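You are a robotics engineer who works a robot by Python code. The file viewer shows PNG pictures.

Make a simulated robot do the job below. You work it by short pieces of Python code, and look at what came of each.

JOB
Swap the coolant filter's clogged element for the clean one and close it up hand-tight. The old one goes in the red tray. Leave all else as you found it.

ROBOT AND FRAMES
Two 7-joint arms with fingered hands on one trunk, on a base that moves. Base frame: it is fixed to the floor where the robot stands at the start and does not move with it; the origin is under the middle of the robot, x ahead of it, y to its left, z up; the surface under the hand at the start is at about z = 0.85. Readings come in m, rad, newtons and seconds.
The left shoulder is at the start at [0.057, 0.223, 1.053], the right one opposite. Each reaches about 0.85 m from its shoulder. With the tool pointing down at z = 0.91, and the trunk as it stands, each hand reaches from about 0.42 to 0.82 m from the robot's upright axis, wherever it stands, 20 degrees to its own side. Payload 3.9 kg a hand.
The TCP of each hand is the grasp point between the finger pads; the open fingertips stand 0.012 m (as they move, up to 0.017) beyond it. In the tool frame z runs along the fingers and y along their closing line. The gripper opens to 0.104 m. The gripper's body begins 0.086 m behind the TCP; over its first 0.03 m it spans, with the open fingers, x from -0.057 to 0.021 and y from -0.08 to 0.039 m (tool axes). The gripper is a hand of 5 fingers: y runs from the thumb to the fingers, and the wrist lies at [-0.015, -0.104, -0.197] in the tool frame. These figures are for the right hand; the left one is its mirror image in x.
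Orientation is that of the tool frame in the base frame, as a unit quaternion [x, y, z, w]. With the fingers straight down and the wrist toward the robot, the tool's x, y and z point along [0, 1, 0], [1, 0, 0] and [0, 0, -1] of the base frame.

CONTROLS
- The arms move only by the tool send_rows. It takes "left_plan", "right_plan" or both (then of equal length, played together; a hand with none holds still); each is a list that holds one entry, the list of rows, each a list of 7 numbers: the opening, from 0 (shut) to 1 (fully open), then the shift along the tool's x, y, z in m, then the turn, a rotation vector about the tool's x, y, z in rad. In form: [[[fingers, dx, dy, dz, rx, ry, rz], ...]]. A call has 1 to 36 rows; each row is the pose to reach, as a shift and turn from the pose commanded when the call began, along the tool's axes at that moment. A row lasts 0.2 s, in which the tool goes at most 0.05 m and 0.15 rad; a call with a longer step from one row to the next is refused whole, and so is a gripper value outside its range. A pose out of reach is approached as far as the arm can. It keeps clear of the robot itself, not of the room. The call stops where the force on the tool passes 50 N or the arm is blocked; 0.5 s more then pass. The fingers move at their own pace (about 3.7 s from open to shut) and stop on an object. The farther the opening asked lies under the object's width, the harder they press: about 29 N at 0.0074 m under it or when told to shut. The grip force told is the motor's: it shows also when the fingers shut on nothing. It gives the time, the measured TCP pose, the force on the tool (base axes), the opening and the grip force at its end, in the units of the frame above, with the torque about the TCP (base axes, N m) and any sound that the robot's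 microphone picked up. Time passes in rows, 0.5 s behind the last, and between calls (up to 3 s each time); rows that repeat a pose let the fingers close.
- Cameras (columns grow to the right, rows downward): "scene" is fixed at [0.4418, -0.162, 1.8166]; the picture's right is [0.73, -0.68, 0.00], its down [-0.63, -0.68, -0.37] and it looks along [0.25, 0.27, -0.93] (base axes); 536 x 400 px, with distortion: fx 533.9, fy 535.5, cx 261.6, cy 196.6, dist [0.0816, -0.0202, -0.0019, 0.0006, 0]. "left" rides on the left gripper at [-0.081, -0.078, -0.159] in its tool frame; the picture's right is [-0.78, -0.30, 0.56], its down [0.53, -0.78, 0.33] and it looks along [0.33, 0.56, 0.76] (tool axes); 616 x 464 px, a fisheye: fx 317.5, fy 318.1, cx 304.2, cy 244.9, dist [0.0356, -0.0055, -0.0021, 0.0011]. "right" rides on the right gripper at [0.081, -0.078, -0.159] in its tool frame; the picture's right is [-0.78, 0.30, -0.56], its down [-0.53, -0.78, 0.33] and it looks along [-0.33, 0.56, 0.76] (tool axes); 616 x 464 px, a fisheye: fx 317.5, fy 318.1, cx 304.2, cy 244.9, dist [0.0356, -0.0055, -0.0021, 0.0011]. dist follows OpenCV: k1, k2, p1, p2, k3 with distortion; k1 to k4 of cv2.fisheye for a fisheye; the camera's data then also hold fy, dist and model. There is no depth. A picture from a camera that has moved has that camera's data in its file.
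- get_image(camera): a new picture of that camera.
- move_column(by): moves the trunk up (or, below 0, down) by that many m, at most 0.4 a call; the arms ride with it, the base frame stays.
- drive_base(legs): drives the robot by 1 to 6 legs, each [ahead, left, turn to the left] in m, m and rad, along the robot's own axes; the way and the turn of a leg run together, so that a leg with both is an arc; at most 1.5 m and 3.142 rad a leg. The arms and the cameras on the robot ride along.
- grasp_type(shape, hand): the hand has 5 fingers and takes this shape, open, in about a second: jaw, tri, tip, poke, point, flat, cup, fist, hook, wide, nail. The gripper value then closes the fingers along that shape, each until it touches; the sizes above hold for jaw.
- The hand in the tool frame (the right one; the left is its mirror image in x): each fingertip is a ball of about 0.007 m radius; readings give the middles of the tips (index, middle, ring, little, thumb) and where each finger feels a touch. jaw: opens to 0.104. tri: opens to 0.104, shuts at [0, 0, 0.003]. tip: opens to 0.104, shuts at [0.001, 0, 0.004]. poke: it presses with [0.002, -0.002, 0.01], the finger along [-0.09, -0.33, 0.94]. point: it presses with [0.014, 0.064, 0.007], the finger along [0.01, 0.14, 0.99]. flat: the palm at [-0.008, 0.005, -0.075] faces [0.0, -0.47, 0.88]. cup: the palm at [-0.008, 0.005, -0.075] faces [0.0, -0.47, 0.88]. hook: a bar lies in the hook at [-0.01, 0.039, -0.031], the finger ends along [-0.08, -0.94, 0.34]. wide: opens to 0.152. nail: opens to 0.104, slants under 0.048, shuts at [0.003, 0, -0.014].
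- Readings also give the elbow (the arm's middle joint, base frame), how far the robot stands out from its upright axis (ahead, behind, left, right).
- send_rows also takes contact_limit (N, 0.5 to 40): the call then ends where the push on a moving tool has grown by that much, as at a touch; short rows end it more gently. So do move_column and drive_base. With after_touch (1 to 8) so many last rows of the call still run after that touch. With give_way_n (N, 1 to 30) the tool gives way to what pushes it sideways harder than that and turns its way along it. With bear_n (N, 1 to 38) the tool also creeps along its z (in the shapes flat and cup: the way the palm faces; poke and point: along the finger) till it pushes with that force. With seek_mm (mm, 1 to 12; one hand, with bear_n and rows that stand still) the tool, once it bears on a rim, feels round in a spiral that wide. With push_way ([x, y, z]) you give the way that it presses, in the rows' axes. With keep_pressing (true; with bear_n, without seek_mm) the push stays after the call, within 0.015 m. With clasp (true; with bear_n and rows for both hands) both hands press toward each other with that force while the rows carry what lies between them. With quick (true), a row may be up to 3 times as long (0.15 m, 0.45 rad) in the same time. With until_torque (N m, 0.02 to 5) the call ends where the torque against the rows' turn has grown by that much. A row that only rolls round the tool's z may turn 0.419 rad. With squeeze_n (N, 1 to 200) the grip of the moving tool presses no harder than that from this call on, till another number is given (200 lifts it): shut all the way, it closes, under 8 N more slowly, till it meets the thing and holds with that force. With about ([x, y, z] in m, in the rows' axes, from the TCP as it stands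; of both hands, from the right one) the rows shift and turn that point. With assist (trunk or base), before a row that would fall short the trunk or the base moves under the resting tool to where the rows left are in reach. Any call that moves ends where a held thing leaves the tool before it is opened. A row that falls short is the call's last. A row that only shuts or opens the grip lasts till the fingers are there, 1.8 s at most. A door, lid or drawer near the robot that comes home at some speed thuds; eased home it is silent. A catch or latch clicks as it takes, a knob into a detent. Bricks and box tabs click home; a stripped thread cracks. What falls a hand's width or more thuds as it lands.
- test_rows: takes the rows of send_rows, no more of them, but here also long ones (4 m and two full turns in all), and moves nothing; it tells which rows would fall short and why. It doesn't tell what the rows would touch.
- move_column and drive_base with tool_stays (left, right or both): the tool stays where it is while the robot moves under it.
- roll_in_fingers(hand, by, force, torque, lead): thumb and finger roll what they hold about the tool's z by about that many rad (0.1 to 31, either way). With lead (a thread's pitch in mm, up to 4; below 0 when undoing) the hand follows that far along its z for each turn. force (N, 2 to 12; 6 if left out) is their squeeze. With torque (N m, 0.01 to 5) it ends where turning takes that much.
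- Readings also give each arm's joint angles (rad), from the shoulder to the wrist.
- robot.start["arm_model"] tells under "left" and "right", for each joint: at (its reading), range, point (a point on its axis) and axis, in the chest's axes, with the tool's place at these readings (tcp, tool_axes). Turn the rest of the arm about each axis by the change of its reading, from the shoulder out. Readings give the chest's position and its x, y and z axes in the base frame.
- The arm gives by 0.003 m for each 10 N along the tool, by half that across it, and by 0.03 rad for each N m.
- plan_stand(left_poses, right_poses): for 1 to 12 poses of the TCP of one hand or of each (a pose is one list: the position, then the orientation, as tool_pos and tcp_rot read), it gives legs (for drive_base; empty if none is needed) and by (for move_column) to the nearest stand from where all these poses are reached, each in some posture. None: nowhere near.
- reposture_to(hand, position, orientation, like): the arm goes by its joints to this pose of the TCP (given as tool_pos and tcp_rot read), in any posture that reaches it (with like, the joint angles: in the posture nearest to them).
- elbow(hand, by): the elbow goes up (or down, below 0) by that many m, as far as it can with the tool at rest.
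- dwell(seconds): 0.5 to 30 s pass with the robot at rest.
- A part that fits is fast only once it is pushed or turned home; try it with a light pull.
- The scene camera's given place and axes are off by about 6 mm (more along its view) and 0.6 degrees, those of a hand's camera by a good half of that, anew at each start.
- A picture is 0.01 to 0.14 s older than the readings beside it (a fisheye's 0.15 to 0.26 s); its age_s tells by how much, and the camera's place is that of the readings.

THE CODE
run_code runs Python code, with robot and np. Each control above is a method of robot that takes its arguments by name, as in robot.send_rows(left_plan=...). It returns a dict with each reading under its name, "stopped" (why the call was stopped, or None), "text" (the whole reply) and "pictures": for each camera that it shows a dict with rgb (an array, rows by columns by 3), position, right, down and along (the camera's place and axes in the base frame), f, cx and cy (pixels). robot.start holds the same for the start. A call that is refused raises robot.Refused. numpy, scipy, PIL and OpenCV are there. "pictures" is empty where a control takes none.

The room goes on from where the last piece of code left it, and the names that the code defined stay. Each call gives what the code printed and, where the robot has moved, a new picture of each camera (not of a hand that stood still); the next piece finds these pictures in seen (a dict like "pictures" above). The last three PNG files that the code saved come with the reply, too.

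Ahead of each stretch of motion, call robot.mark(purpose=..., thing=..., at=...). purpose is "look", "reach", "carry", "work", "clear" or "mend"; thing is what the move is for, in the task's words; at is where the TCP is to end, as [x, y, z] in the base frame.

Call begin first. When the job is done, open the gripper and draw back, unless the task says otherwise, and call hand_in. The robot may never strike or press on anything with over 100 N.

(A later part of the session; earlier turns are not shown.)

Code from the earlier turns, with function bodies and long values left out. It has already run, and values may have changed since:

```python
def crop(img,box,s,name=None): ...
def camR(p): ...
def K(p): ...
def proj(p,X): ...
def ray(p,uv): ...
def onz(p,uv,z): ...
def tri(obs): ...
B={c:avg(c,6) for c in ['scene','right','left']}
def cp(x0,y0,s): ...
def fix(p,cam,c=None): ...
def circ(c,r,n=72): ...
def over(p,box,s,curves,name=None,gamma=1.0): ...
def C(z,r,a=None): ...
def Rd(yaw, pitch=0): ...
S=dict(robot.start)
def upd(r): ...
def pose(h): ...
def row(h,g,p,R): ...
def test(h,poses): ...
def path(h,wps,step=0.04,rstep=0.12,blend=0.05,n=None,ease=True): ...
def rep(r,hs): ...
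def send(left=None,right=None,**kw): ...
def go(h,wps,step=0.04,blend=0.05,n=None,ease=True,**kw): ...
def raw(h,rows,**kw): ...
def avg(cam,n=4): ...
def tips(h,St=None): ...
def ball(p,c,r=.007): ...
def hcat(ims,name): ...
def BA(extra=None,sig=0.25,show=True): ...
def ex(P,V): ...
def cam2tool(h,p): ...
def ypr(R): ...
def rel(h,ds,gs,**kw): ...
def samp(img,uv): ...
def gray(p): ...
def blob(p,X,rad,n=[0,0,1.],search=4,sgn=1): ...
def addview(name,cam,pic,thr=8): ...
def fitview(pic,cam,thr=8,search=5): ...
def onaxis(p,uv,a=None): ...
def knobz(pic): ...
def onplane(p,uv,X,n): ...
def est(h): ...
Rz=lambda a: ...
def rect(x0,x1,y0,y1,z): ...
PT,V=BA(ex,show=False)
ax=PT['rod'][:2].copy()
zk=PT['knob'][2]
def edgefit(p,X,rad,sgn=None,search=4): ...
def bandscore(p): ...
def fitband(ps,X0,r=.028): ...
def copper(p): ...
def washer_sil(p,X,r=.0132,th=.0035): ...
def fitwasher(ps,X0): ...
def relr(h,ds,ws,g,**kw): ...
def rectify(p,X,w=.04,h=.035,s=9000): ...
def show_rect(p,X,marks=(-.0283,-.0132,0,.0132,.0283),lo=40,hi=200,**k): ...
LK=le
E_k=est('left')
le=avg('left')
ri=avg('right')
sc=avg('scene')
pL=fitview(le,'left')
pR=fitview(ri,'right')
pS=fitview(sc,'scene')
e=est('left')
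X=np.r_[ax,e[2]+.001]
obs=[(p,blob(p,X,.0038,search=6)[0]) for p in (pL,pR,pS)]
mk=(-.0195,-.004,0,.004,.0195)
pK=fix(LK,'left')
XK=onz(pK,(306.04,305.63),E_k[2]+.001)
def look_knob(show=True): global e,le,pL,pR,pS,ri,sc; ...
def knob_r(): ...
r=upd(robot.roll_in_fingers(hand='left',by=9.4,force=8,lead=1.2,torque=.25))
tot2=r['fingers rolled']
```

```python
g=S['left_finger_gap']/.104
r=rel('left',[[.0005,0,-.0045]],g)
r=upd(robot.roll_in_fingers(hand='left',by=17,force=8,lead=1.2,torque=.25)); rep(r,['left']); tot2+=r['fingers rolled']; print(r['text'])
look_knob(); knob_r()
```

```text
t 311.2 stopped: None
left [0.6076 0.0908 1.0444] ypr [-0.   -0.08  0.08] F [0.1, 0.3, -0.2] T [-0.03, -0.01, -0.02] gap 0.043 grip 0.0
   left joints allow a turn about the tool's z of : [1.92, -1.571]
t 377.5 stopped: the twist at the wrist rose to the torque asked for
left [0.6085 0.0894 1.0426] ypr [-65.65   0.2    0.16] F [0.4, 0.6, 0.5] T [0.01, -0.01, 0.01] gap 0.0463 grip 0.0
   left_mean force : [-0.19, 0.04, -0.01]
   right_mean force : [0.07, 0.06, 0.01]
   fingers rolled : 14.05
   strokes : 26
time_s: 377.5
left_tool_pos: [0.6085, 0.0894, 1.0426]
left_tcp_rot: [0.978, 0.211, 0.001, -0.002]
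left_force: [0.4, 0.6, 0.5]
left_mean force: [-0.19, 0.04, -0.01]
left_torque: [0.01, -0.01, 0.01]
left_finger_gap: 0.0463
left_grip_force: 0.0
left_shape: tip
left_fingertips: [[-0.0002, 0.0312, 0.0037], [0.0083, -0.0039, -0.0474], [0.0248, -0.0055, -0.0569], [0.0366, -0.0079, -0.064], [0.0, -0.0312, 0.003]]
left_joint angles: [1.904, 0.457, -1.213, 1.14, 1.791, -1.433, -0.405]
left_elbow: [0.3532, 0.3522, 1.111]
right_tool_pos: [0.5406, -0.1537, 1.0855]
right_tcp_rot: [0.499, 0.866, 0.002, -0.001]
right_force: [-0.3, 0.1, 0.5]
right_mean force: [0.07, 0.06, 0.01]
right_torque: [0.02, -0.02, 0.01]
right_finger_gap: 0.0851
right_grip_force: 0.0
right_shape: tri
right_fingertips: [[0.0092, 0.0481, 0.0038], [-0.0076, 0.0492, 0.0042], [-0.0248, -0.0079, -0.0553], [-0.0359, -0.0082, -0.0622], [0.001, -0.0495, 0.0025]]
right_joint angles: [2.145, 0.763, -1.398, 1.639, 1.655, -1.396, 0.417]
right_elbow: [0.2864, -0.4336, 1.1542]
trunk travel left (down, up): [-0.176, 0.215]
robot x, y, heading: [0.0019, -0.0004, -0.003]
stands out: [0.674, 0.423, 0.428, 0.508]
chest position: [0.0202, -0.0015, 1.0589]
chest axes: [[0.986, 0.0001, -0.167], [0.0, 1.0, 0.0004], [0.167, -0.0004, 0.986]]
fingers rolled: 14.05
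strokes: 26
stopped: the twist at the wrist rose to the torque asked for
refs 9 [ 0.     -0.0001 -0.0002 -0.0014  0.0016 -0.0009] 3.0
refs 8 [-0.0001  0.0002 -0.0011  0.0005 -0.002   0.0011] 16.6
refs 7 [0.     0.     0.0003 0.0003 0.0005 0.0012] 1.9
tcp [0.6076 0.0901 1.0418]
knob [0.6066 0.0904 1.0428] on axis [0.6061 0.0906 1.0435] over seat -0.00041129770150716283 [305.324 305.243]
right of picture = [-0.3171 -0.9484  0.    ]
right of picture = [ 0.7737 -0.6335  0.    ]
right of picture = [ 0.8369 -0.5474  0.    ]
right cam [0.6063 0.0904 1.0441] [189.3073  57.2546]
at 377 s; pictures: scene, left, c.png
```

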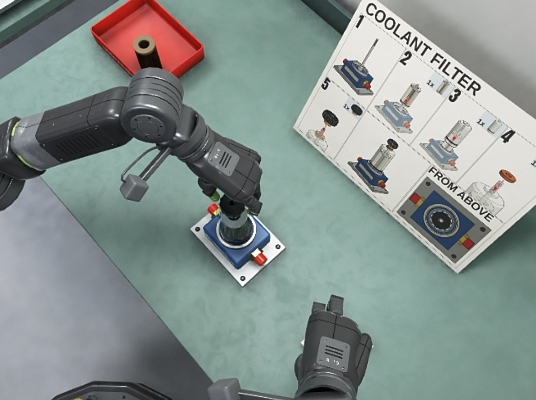

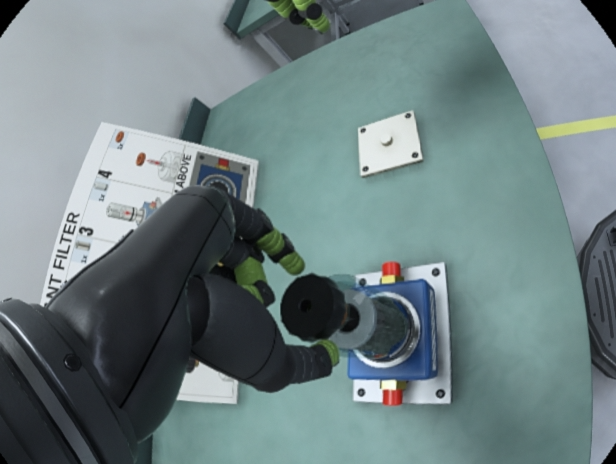

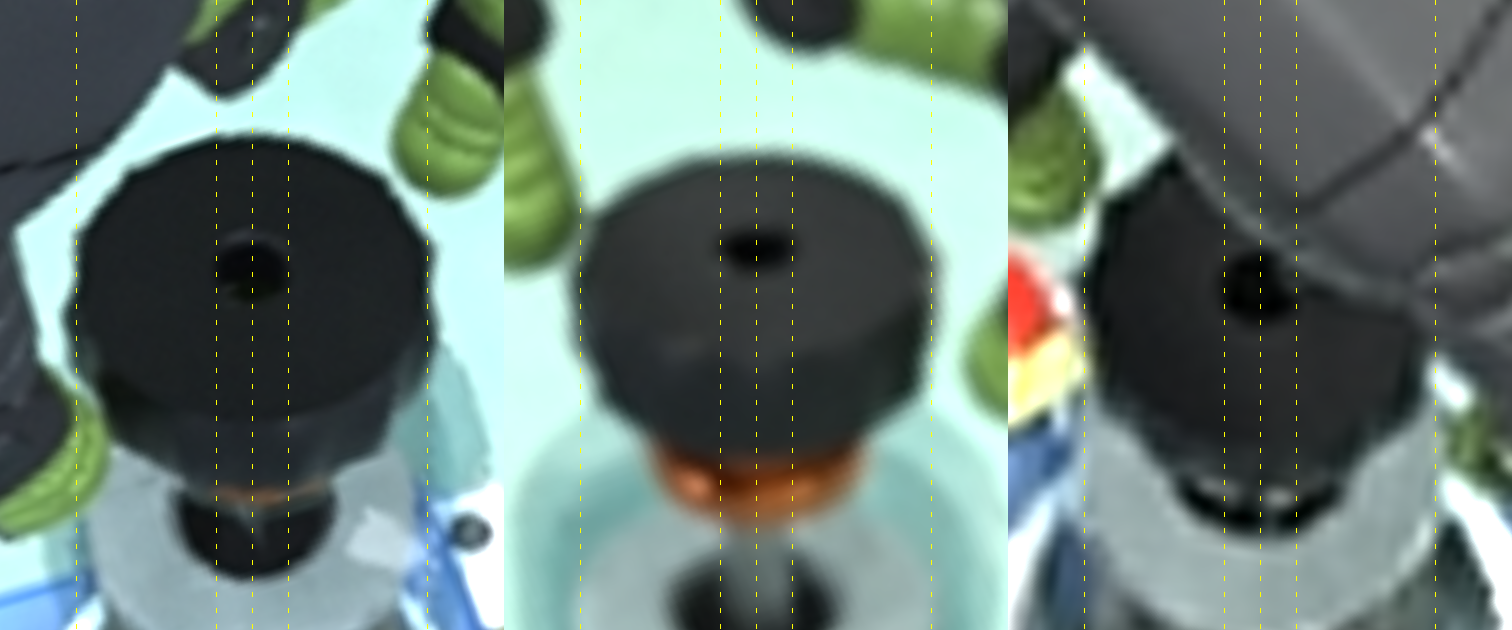

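```python
RI_t0=ri; pR0=pR
r=rel('left',[[-.0005,.0003,-.0005]]*2,0,squeeze_n=28); print(r['left_fingertips'][0],r['left_fingertips'][4])
t0=r['left_torque'][2]
r=raw('left',[[0,0,0,0,0,0,.025*(i+1)] for i in range(20)],until_torque=float(np.clip(.40-t0,.1,.5)),about=[-.0005,-.001,0]); print(r['left_fingertips'][0],r['left_fingertips'][4])
look_knob(False); knob_r()
hcat([show_rect(p,np.r_[ax,1.035],marks=mk,w=.028,h=.035,lo=0,hi=150) for p in (pL,pR0,pR)],'c.png')
```

```text
t 379.0 stopped: None
left [0.609  0.0908 1.0415] ypr [-65.51   0.06   0.25] F [2.1, 2.1, 0.6] T [-0.02, -0.06, 0.02] gap 0.0321 grip 27.7
   left_touch : [[-0.0026, 0.0209, 0.0039], None, None, None, [-0.001, -0.0216, 0.0028]]
   left joints allow a turn about the tool's z of : [0.698, -2.793]
[-0.0008, 0.0237, 0.0039] [-0.0008, -0.026, 0.003]
t 385.0 stopped: None
left [0.6065 0.09   1.0427] ypr [-93.44   0.11  -0.  ] F [-1.4, 2.2, -0.6] T [0.04, 0.01, 0.41] gap 0.0314 grip 28.2
   left_touch : [[0.0009, 0.0196, 0.0036], None, None, None, [-0.0014, -0.0214, 0.0029]]
   left joints allow a turn about the tool's z of : [0.175, -3.142]
[0.001, 0.0245, 0.0049] [-0.001, -0.0251, 0.0035]
refs 6 [ 0.0001 -0.0001  0.      0.0066  0.003   0.009 ] 19.5
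refs 8 [-0.0002  0.0001 -0.0006  0.0002 -0.0021 -0.    ] 14.1
refs 7 [0.     0.     0.0003 0.0003 0.0005 0.0012] 1.9
tcp [0.6062 0.0901 1.0417]
knob [0.6068 0.0902 1.0427] on axis [0.6063 0.0907 1.0437] over seat -0.0001378122832995654 [303.614  304.1478]
right cam [0.6063 0.0904 1.0442] [189.3739  57.2674]
right of picture = [-0.7205 -0.6934  0.    ]
right of picture = [ 0.7737 -0.6335  0.    ]
right of picture = [ 0.7735 -0.6338  0.    ]
at 385 s; pictures: scene, left, c.png
```

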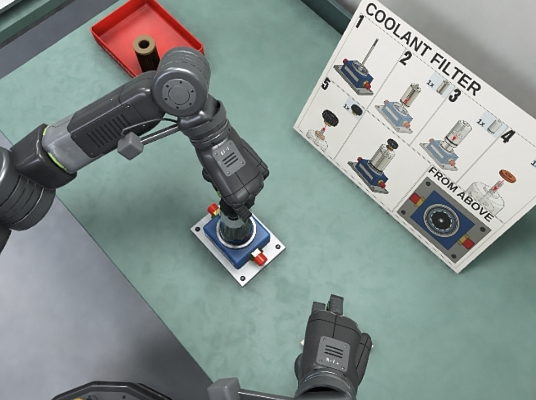

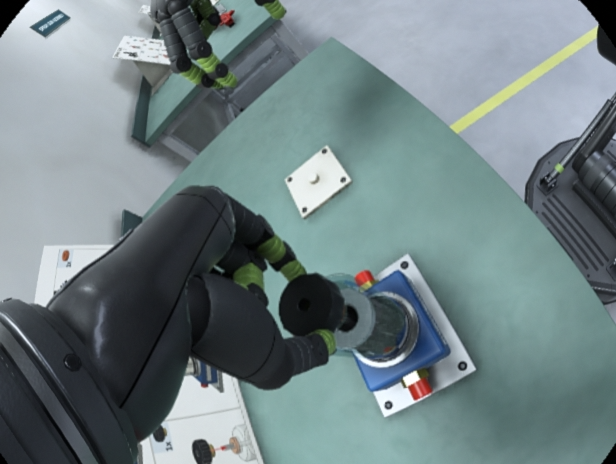

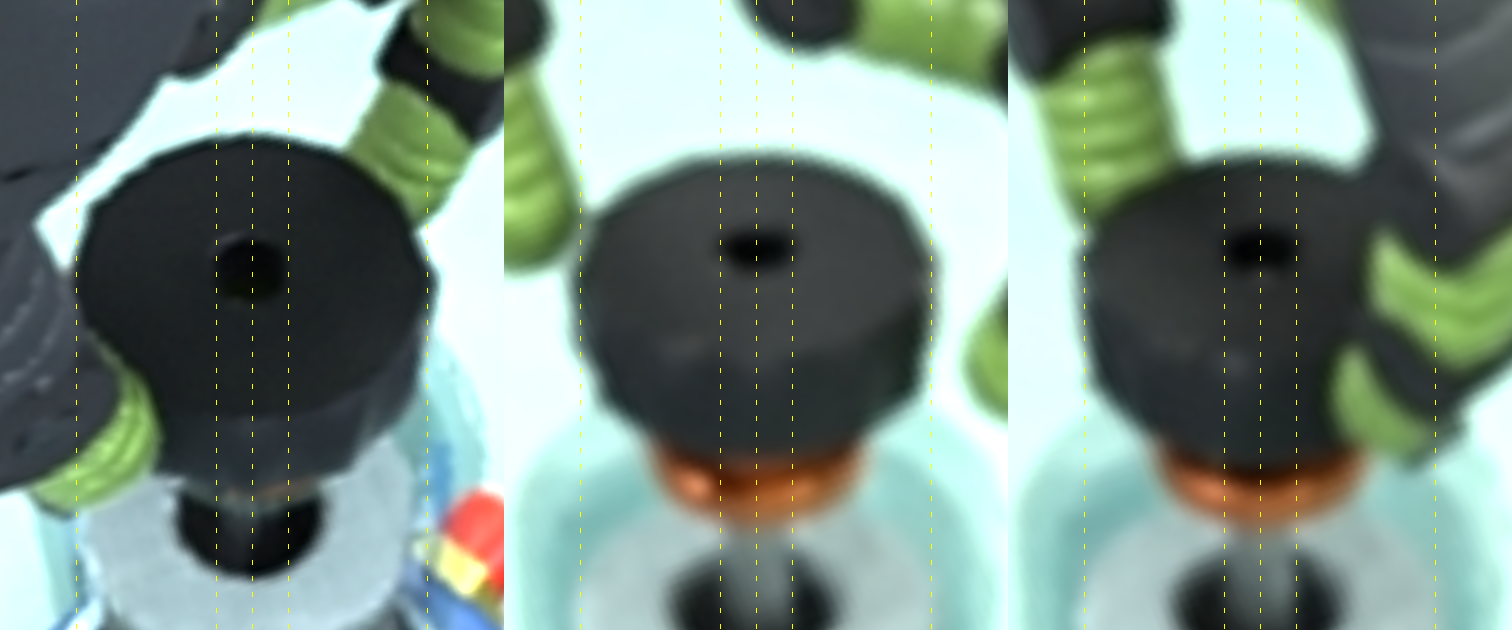

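```python
ab=[-.0005,-.001,0]
r=raw('left',[[.54,0,0,0,0,0,0]]+[[.54,0,0,0,0,0,-a] for a in [.1,.24,.38,.52,.66,.80,.94,1.08,1.2]])
e=est('left'); d=(np.r_[ax+[.0008,-.0002],1.0417]-e)*.6; print(d)
r=rel('left',[d]*2,0,squeeze_n=29); t0=r['left_torque'][2]
look_knob(False); pL0,pR0=pL,pR
r=raw('left',[[0,0,0,0,0,0,.035*(i+1)] for i in range(24)],until_torque=float(np.clip(.6-t0,.3,.7)),about=ab); print(r['left_fingertips'][0],r['left_fingertips'][4])
look_knob(False); knob_r()
hcat([show_rect(p,np.r_[ax,1.035],marks=mk,w=.025,h=.03,lo=0,hi=150,s=8000) for p in (pL0,pL,pR0,pR)],'c.png')
```

```text
t 388.5 stopped: None
left [0.6065 0.0895 1.041 ] ypr [-25.58  -0.18   0.29] F [-0.1, 0.5, -0.4] T [-0.01, -0.05, -0.03] gap 0.0557 grip 0.1
   left joints allow a turn about the tool's z of : [1.396, -2.094]
[0.0003 0.0007 0.0006]
t 390.5 stopped: None
left [0.6057 0.0901 1.0422] ypr [-25.73  -0.15   0.45] F [-1.0, -0.2, -0.8] T [0.03, 0.05, -0.02] gap 0.033 grip 28.7
   left_touch : [[0.0002, 0.0202, 0.002], None, None, None, [-0.0009, -0.0212, 0.0038]]
   left joints allow a turn about the tool's z of : [1.396, -2.094]
refs 10 [ 0.0005  0.0004  0.0001  0.0001 -0.0011  0.0011] 4.6
refs 8 [-0.0002 -0.0001 -0.0003  0.0002 -0.002  -0.0001] 15.0
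refs 8 [ 0.0002  0.0002  0.0001 -0.0014  0.0003 -0.003 ] 182.6
tcp [0.6058 0.0903 1.0421]
knob [0.6064 0.0909 1.0431] on axis [0.606  0.0908 1.0437] over seat -0.00022650547762692597 [302.9207 305.1434]
t 396.3 stopped: stopped in row 16 (left hand): the torque grew by the amount asked; the commanded pose is now the measured one
left [0.6062 0.0899 1.0416] ypr [-53.89   0.14  -0.07] F [-2.1, 1.5, 0.0] T [-0.02, 0.0, 0.55] gap 0.0318 grip 28.9
   left_touch : [[0.0005, 0.0207, 0.0034], None, None, None, [-0.0009, -0.0204, 0.0024]]
   left joints allow a turn about the tool's z of : [0.873, -2.443]
   stopped in row 16 (left hand) : the torque grew by the amount asked; the commanded pose is now the measured one
[0.0009, 0.0244, 0.0032] [-0.003, -0.025, 0.0031]
refs 11 [ 0.0003  0.0004 -0.0003  0.0005  0.0009  0.0005] 4.8
refs 8 [-0.0002 -0.     -0.0003  0.     -0.0021 -0.    ] 11.8
refs 8 [ 0.0002  0.0002  0.0001 -0.0014  0.0003 -0.0031] 193.7
tcp [0.6056 0.0898 1.0416]
knob [0.6071 0.09   1.0426] on axis [0.6061 0.0901 1.044 ] over seat 0.0001256326224505777 [302.2991 304.6368]
right cam [0.6061 0.0906 1.0441] [189.1963  57.3129]
right of picture = [ 0.3685 -0.9296  0.    ]
right of picture = [-0.1102 -0.9939  0.    ]
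right of picture = [ 0.7739 -0.6333  0.    ]
right of picture = [ 0.7732 -0.6341  0.    ]
at 396 s; pictures: scene, left, c.png
```

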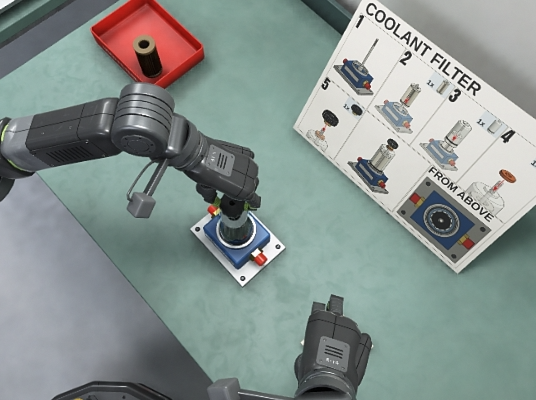

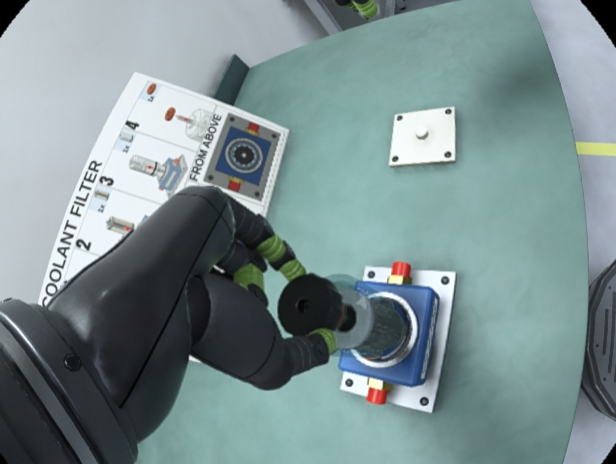

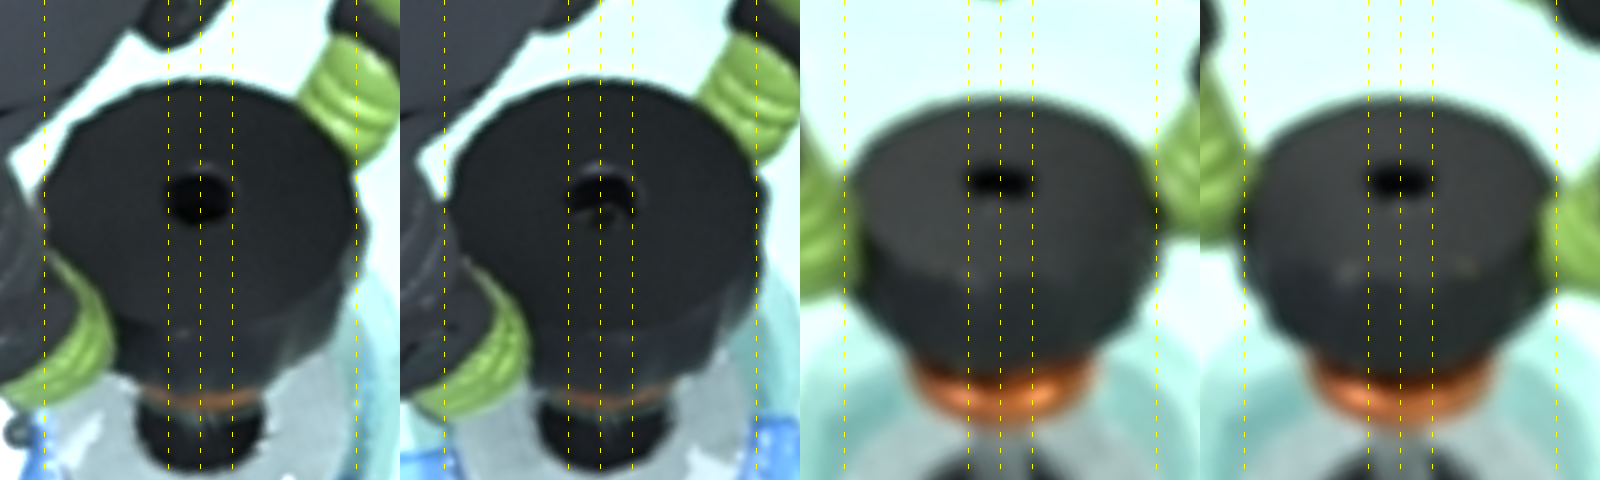

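```python
print([l for l in r['text'].split('\n') if 'sound' in l or 'crack' in l or 'hear' in l])
robot.mark(purpose='clear',thing='filter knob',at=[0.54,0.31,1.11])
r=rel('left',[[0,0,z] for z in [0,.006,.02,.04]],[.58,.62,.67,.72])
r=go('left',[([.595,.13,1.10],Rd(-45),.8),([.54,.31,1.11],Rd(-20),1.0)],step=.03)
le=avg('left'); ri=avg('right'); sc=avg('scene'); pL=fitview(le,'left'); pR=fitview(ri,'right')
hcat([show_rect(p,np.r_[ax,.98],marks=(),w=.045,h=.085,lo=0,hi=230,s=5000) for p in (pL,pR,V['l0'])],'c.png')
hcat([crop(sc['rgb'],(180,180,300,300),6),crop(B['scene']['rgb'],(180,180,300,300),6)],'b.png')
hcat([crop(sc['rgb'],(80,0,220,110),5),crop(B['scene']['rgb'],(80,0,220,110),5)],'a.png')
```

```text
[]
t 398.5 stopped: None
left [0.6062 0.092  1.0837] ypr [-54.72   0.22   0.07] F [0.1, 0.1, 0.4] T [0.02, 0.01, 0.0] gap 0.0735 grip 0.0
   left joints allow a turn about the tool's z of : [0.698, -2.443]
t 401.5 stopped: None
left [0.5408 0.3061 1.1068] ypr [-20.11  -0.12  -0.23] F [-0.5, -0.5, -0.2] T [0.04, -0.02, 0.0] gap 0.0966 grip 0.0
   left joints allow a turn about the tool's z of : [1.396, -2.269]
refs 9 [ 0.0007 -0.0003 -0.0002 -0.0013 -0.0012  0.0003] 3.7
refs 8 [-0.0004 -0.0004 -0.0005 -0.0012 -0.0019 -0.0002] 16.7
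right of picture = [-0.7105 -0.7037  0.    ]
right of picture = [ 0.774  -0.6332  0.    ]
right of picture = [-0.6539 -0.7566  0.    ]
at 403 s; pictures: scene, left, c.png, b.png, a.png
```

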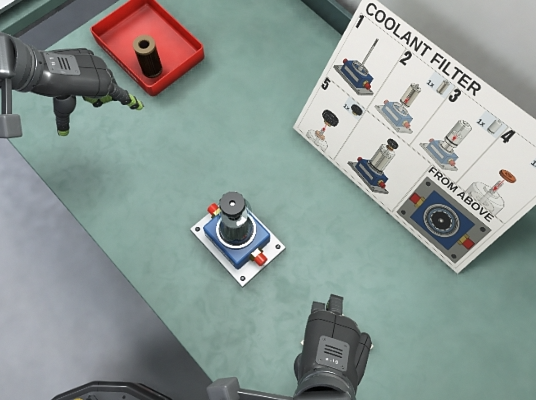

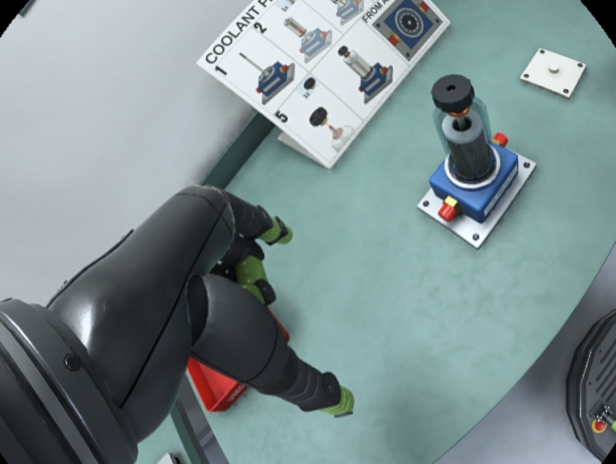

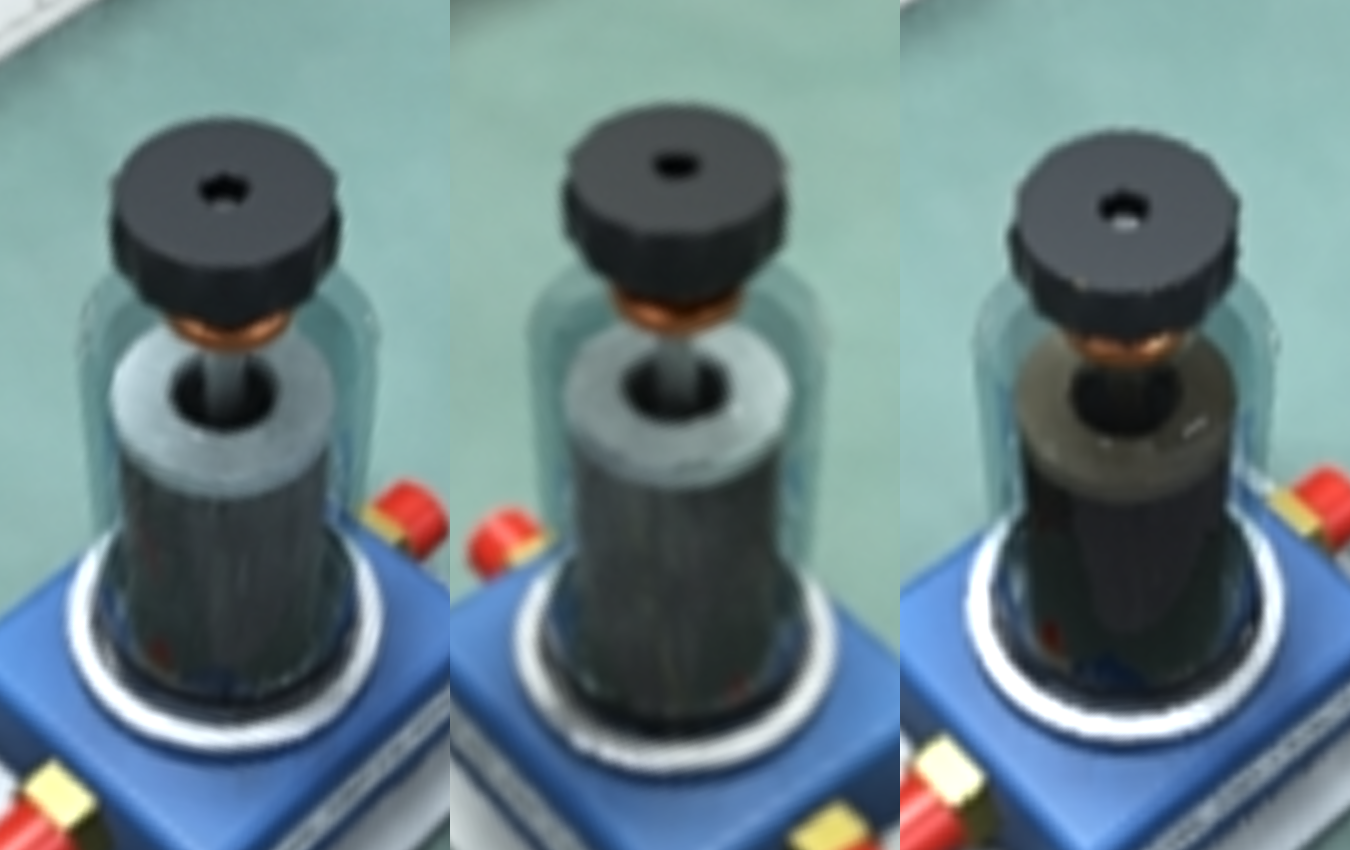

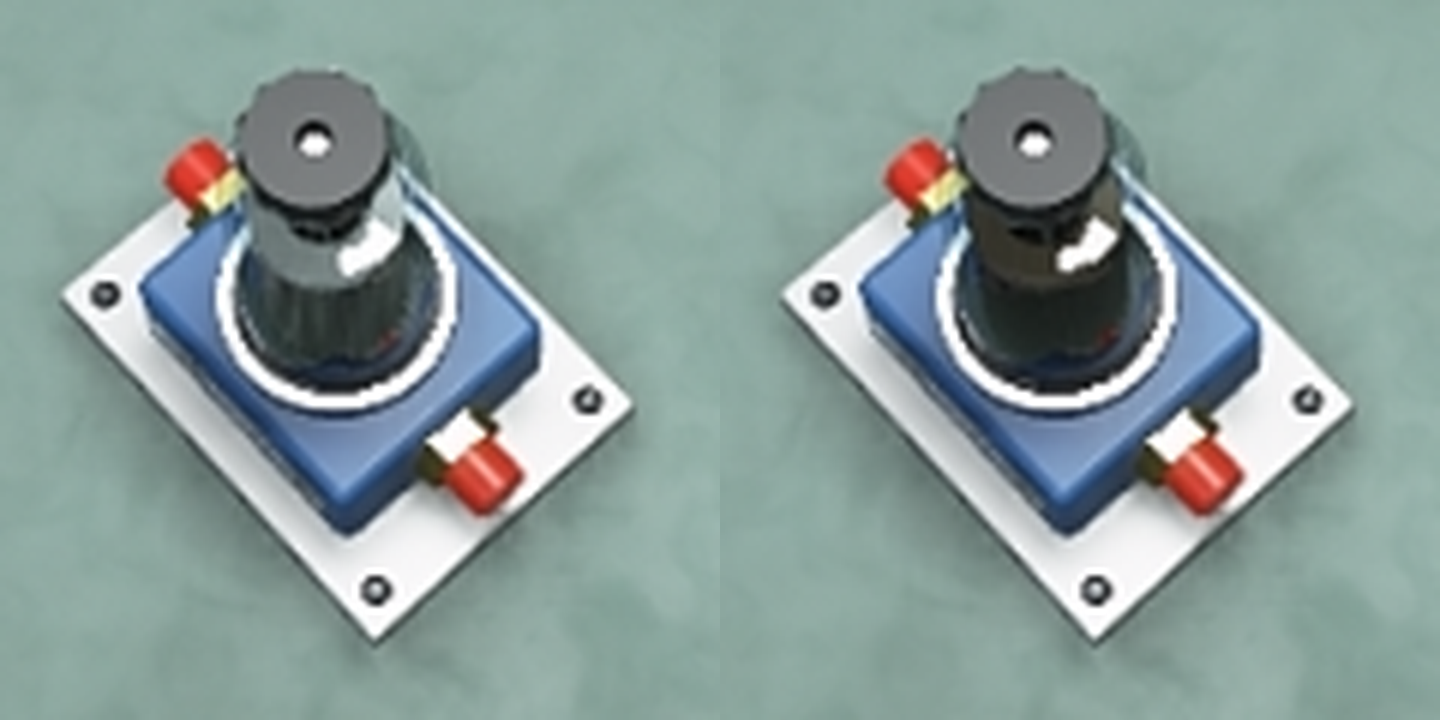

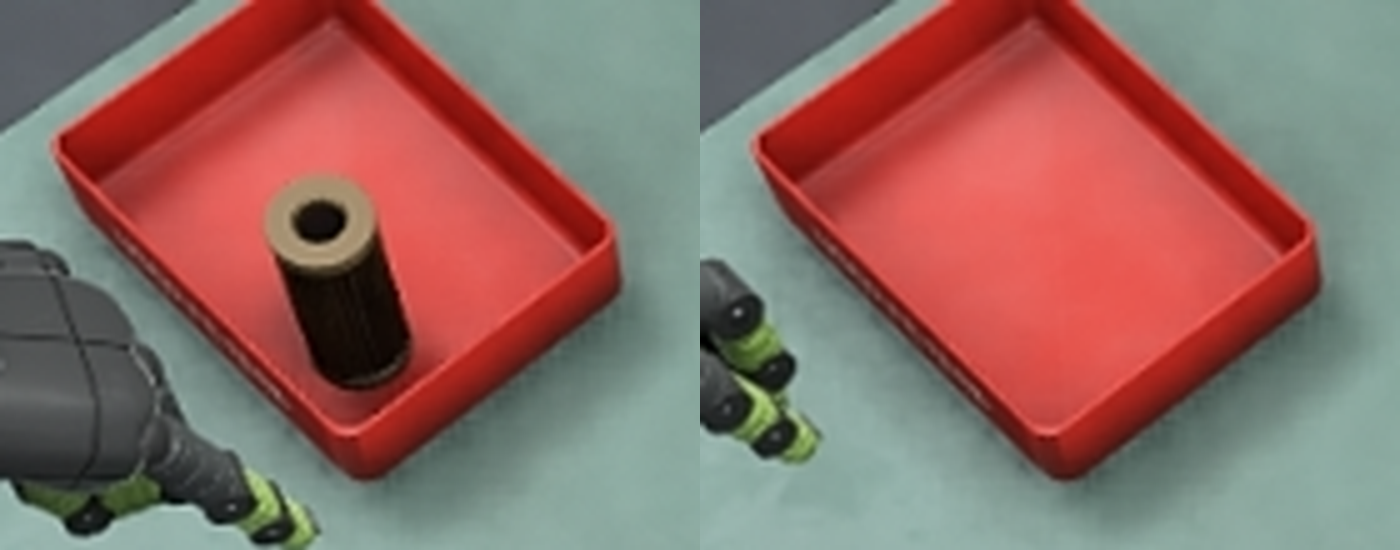

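Request:
hand_in()

```text
Handed in.
```

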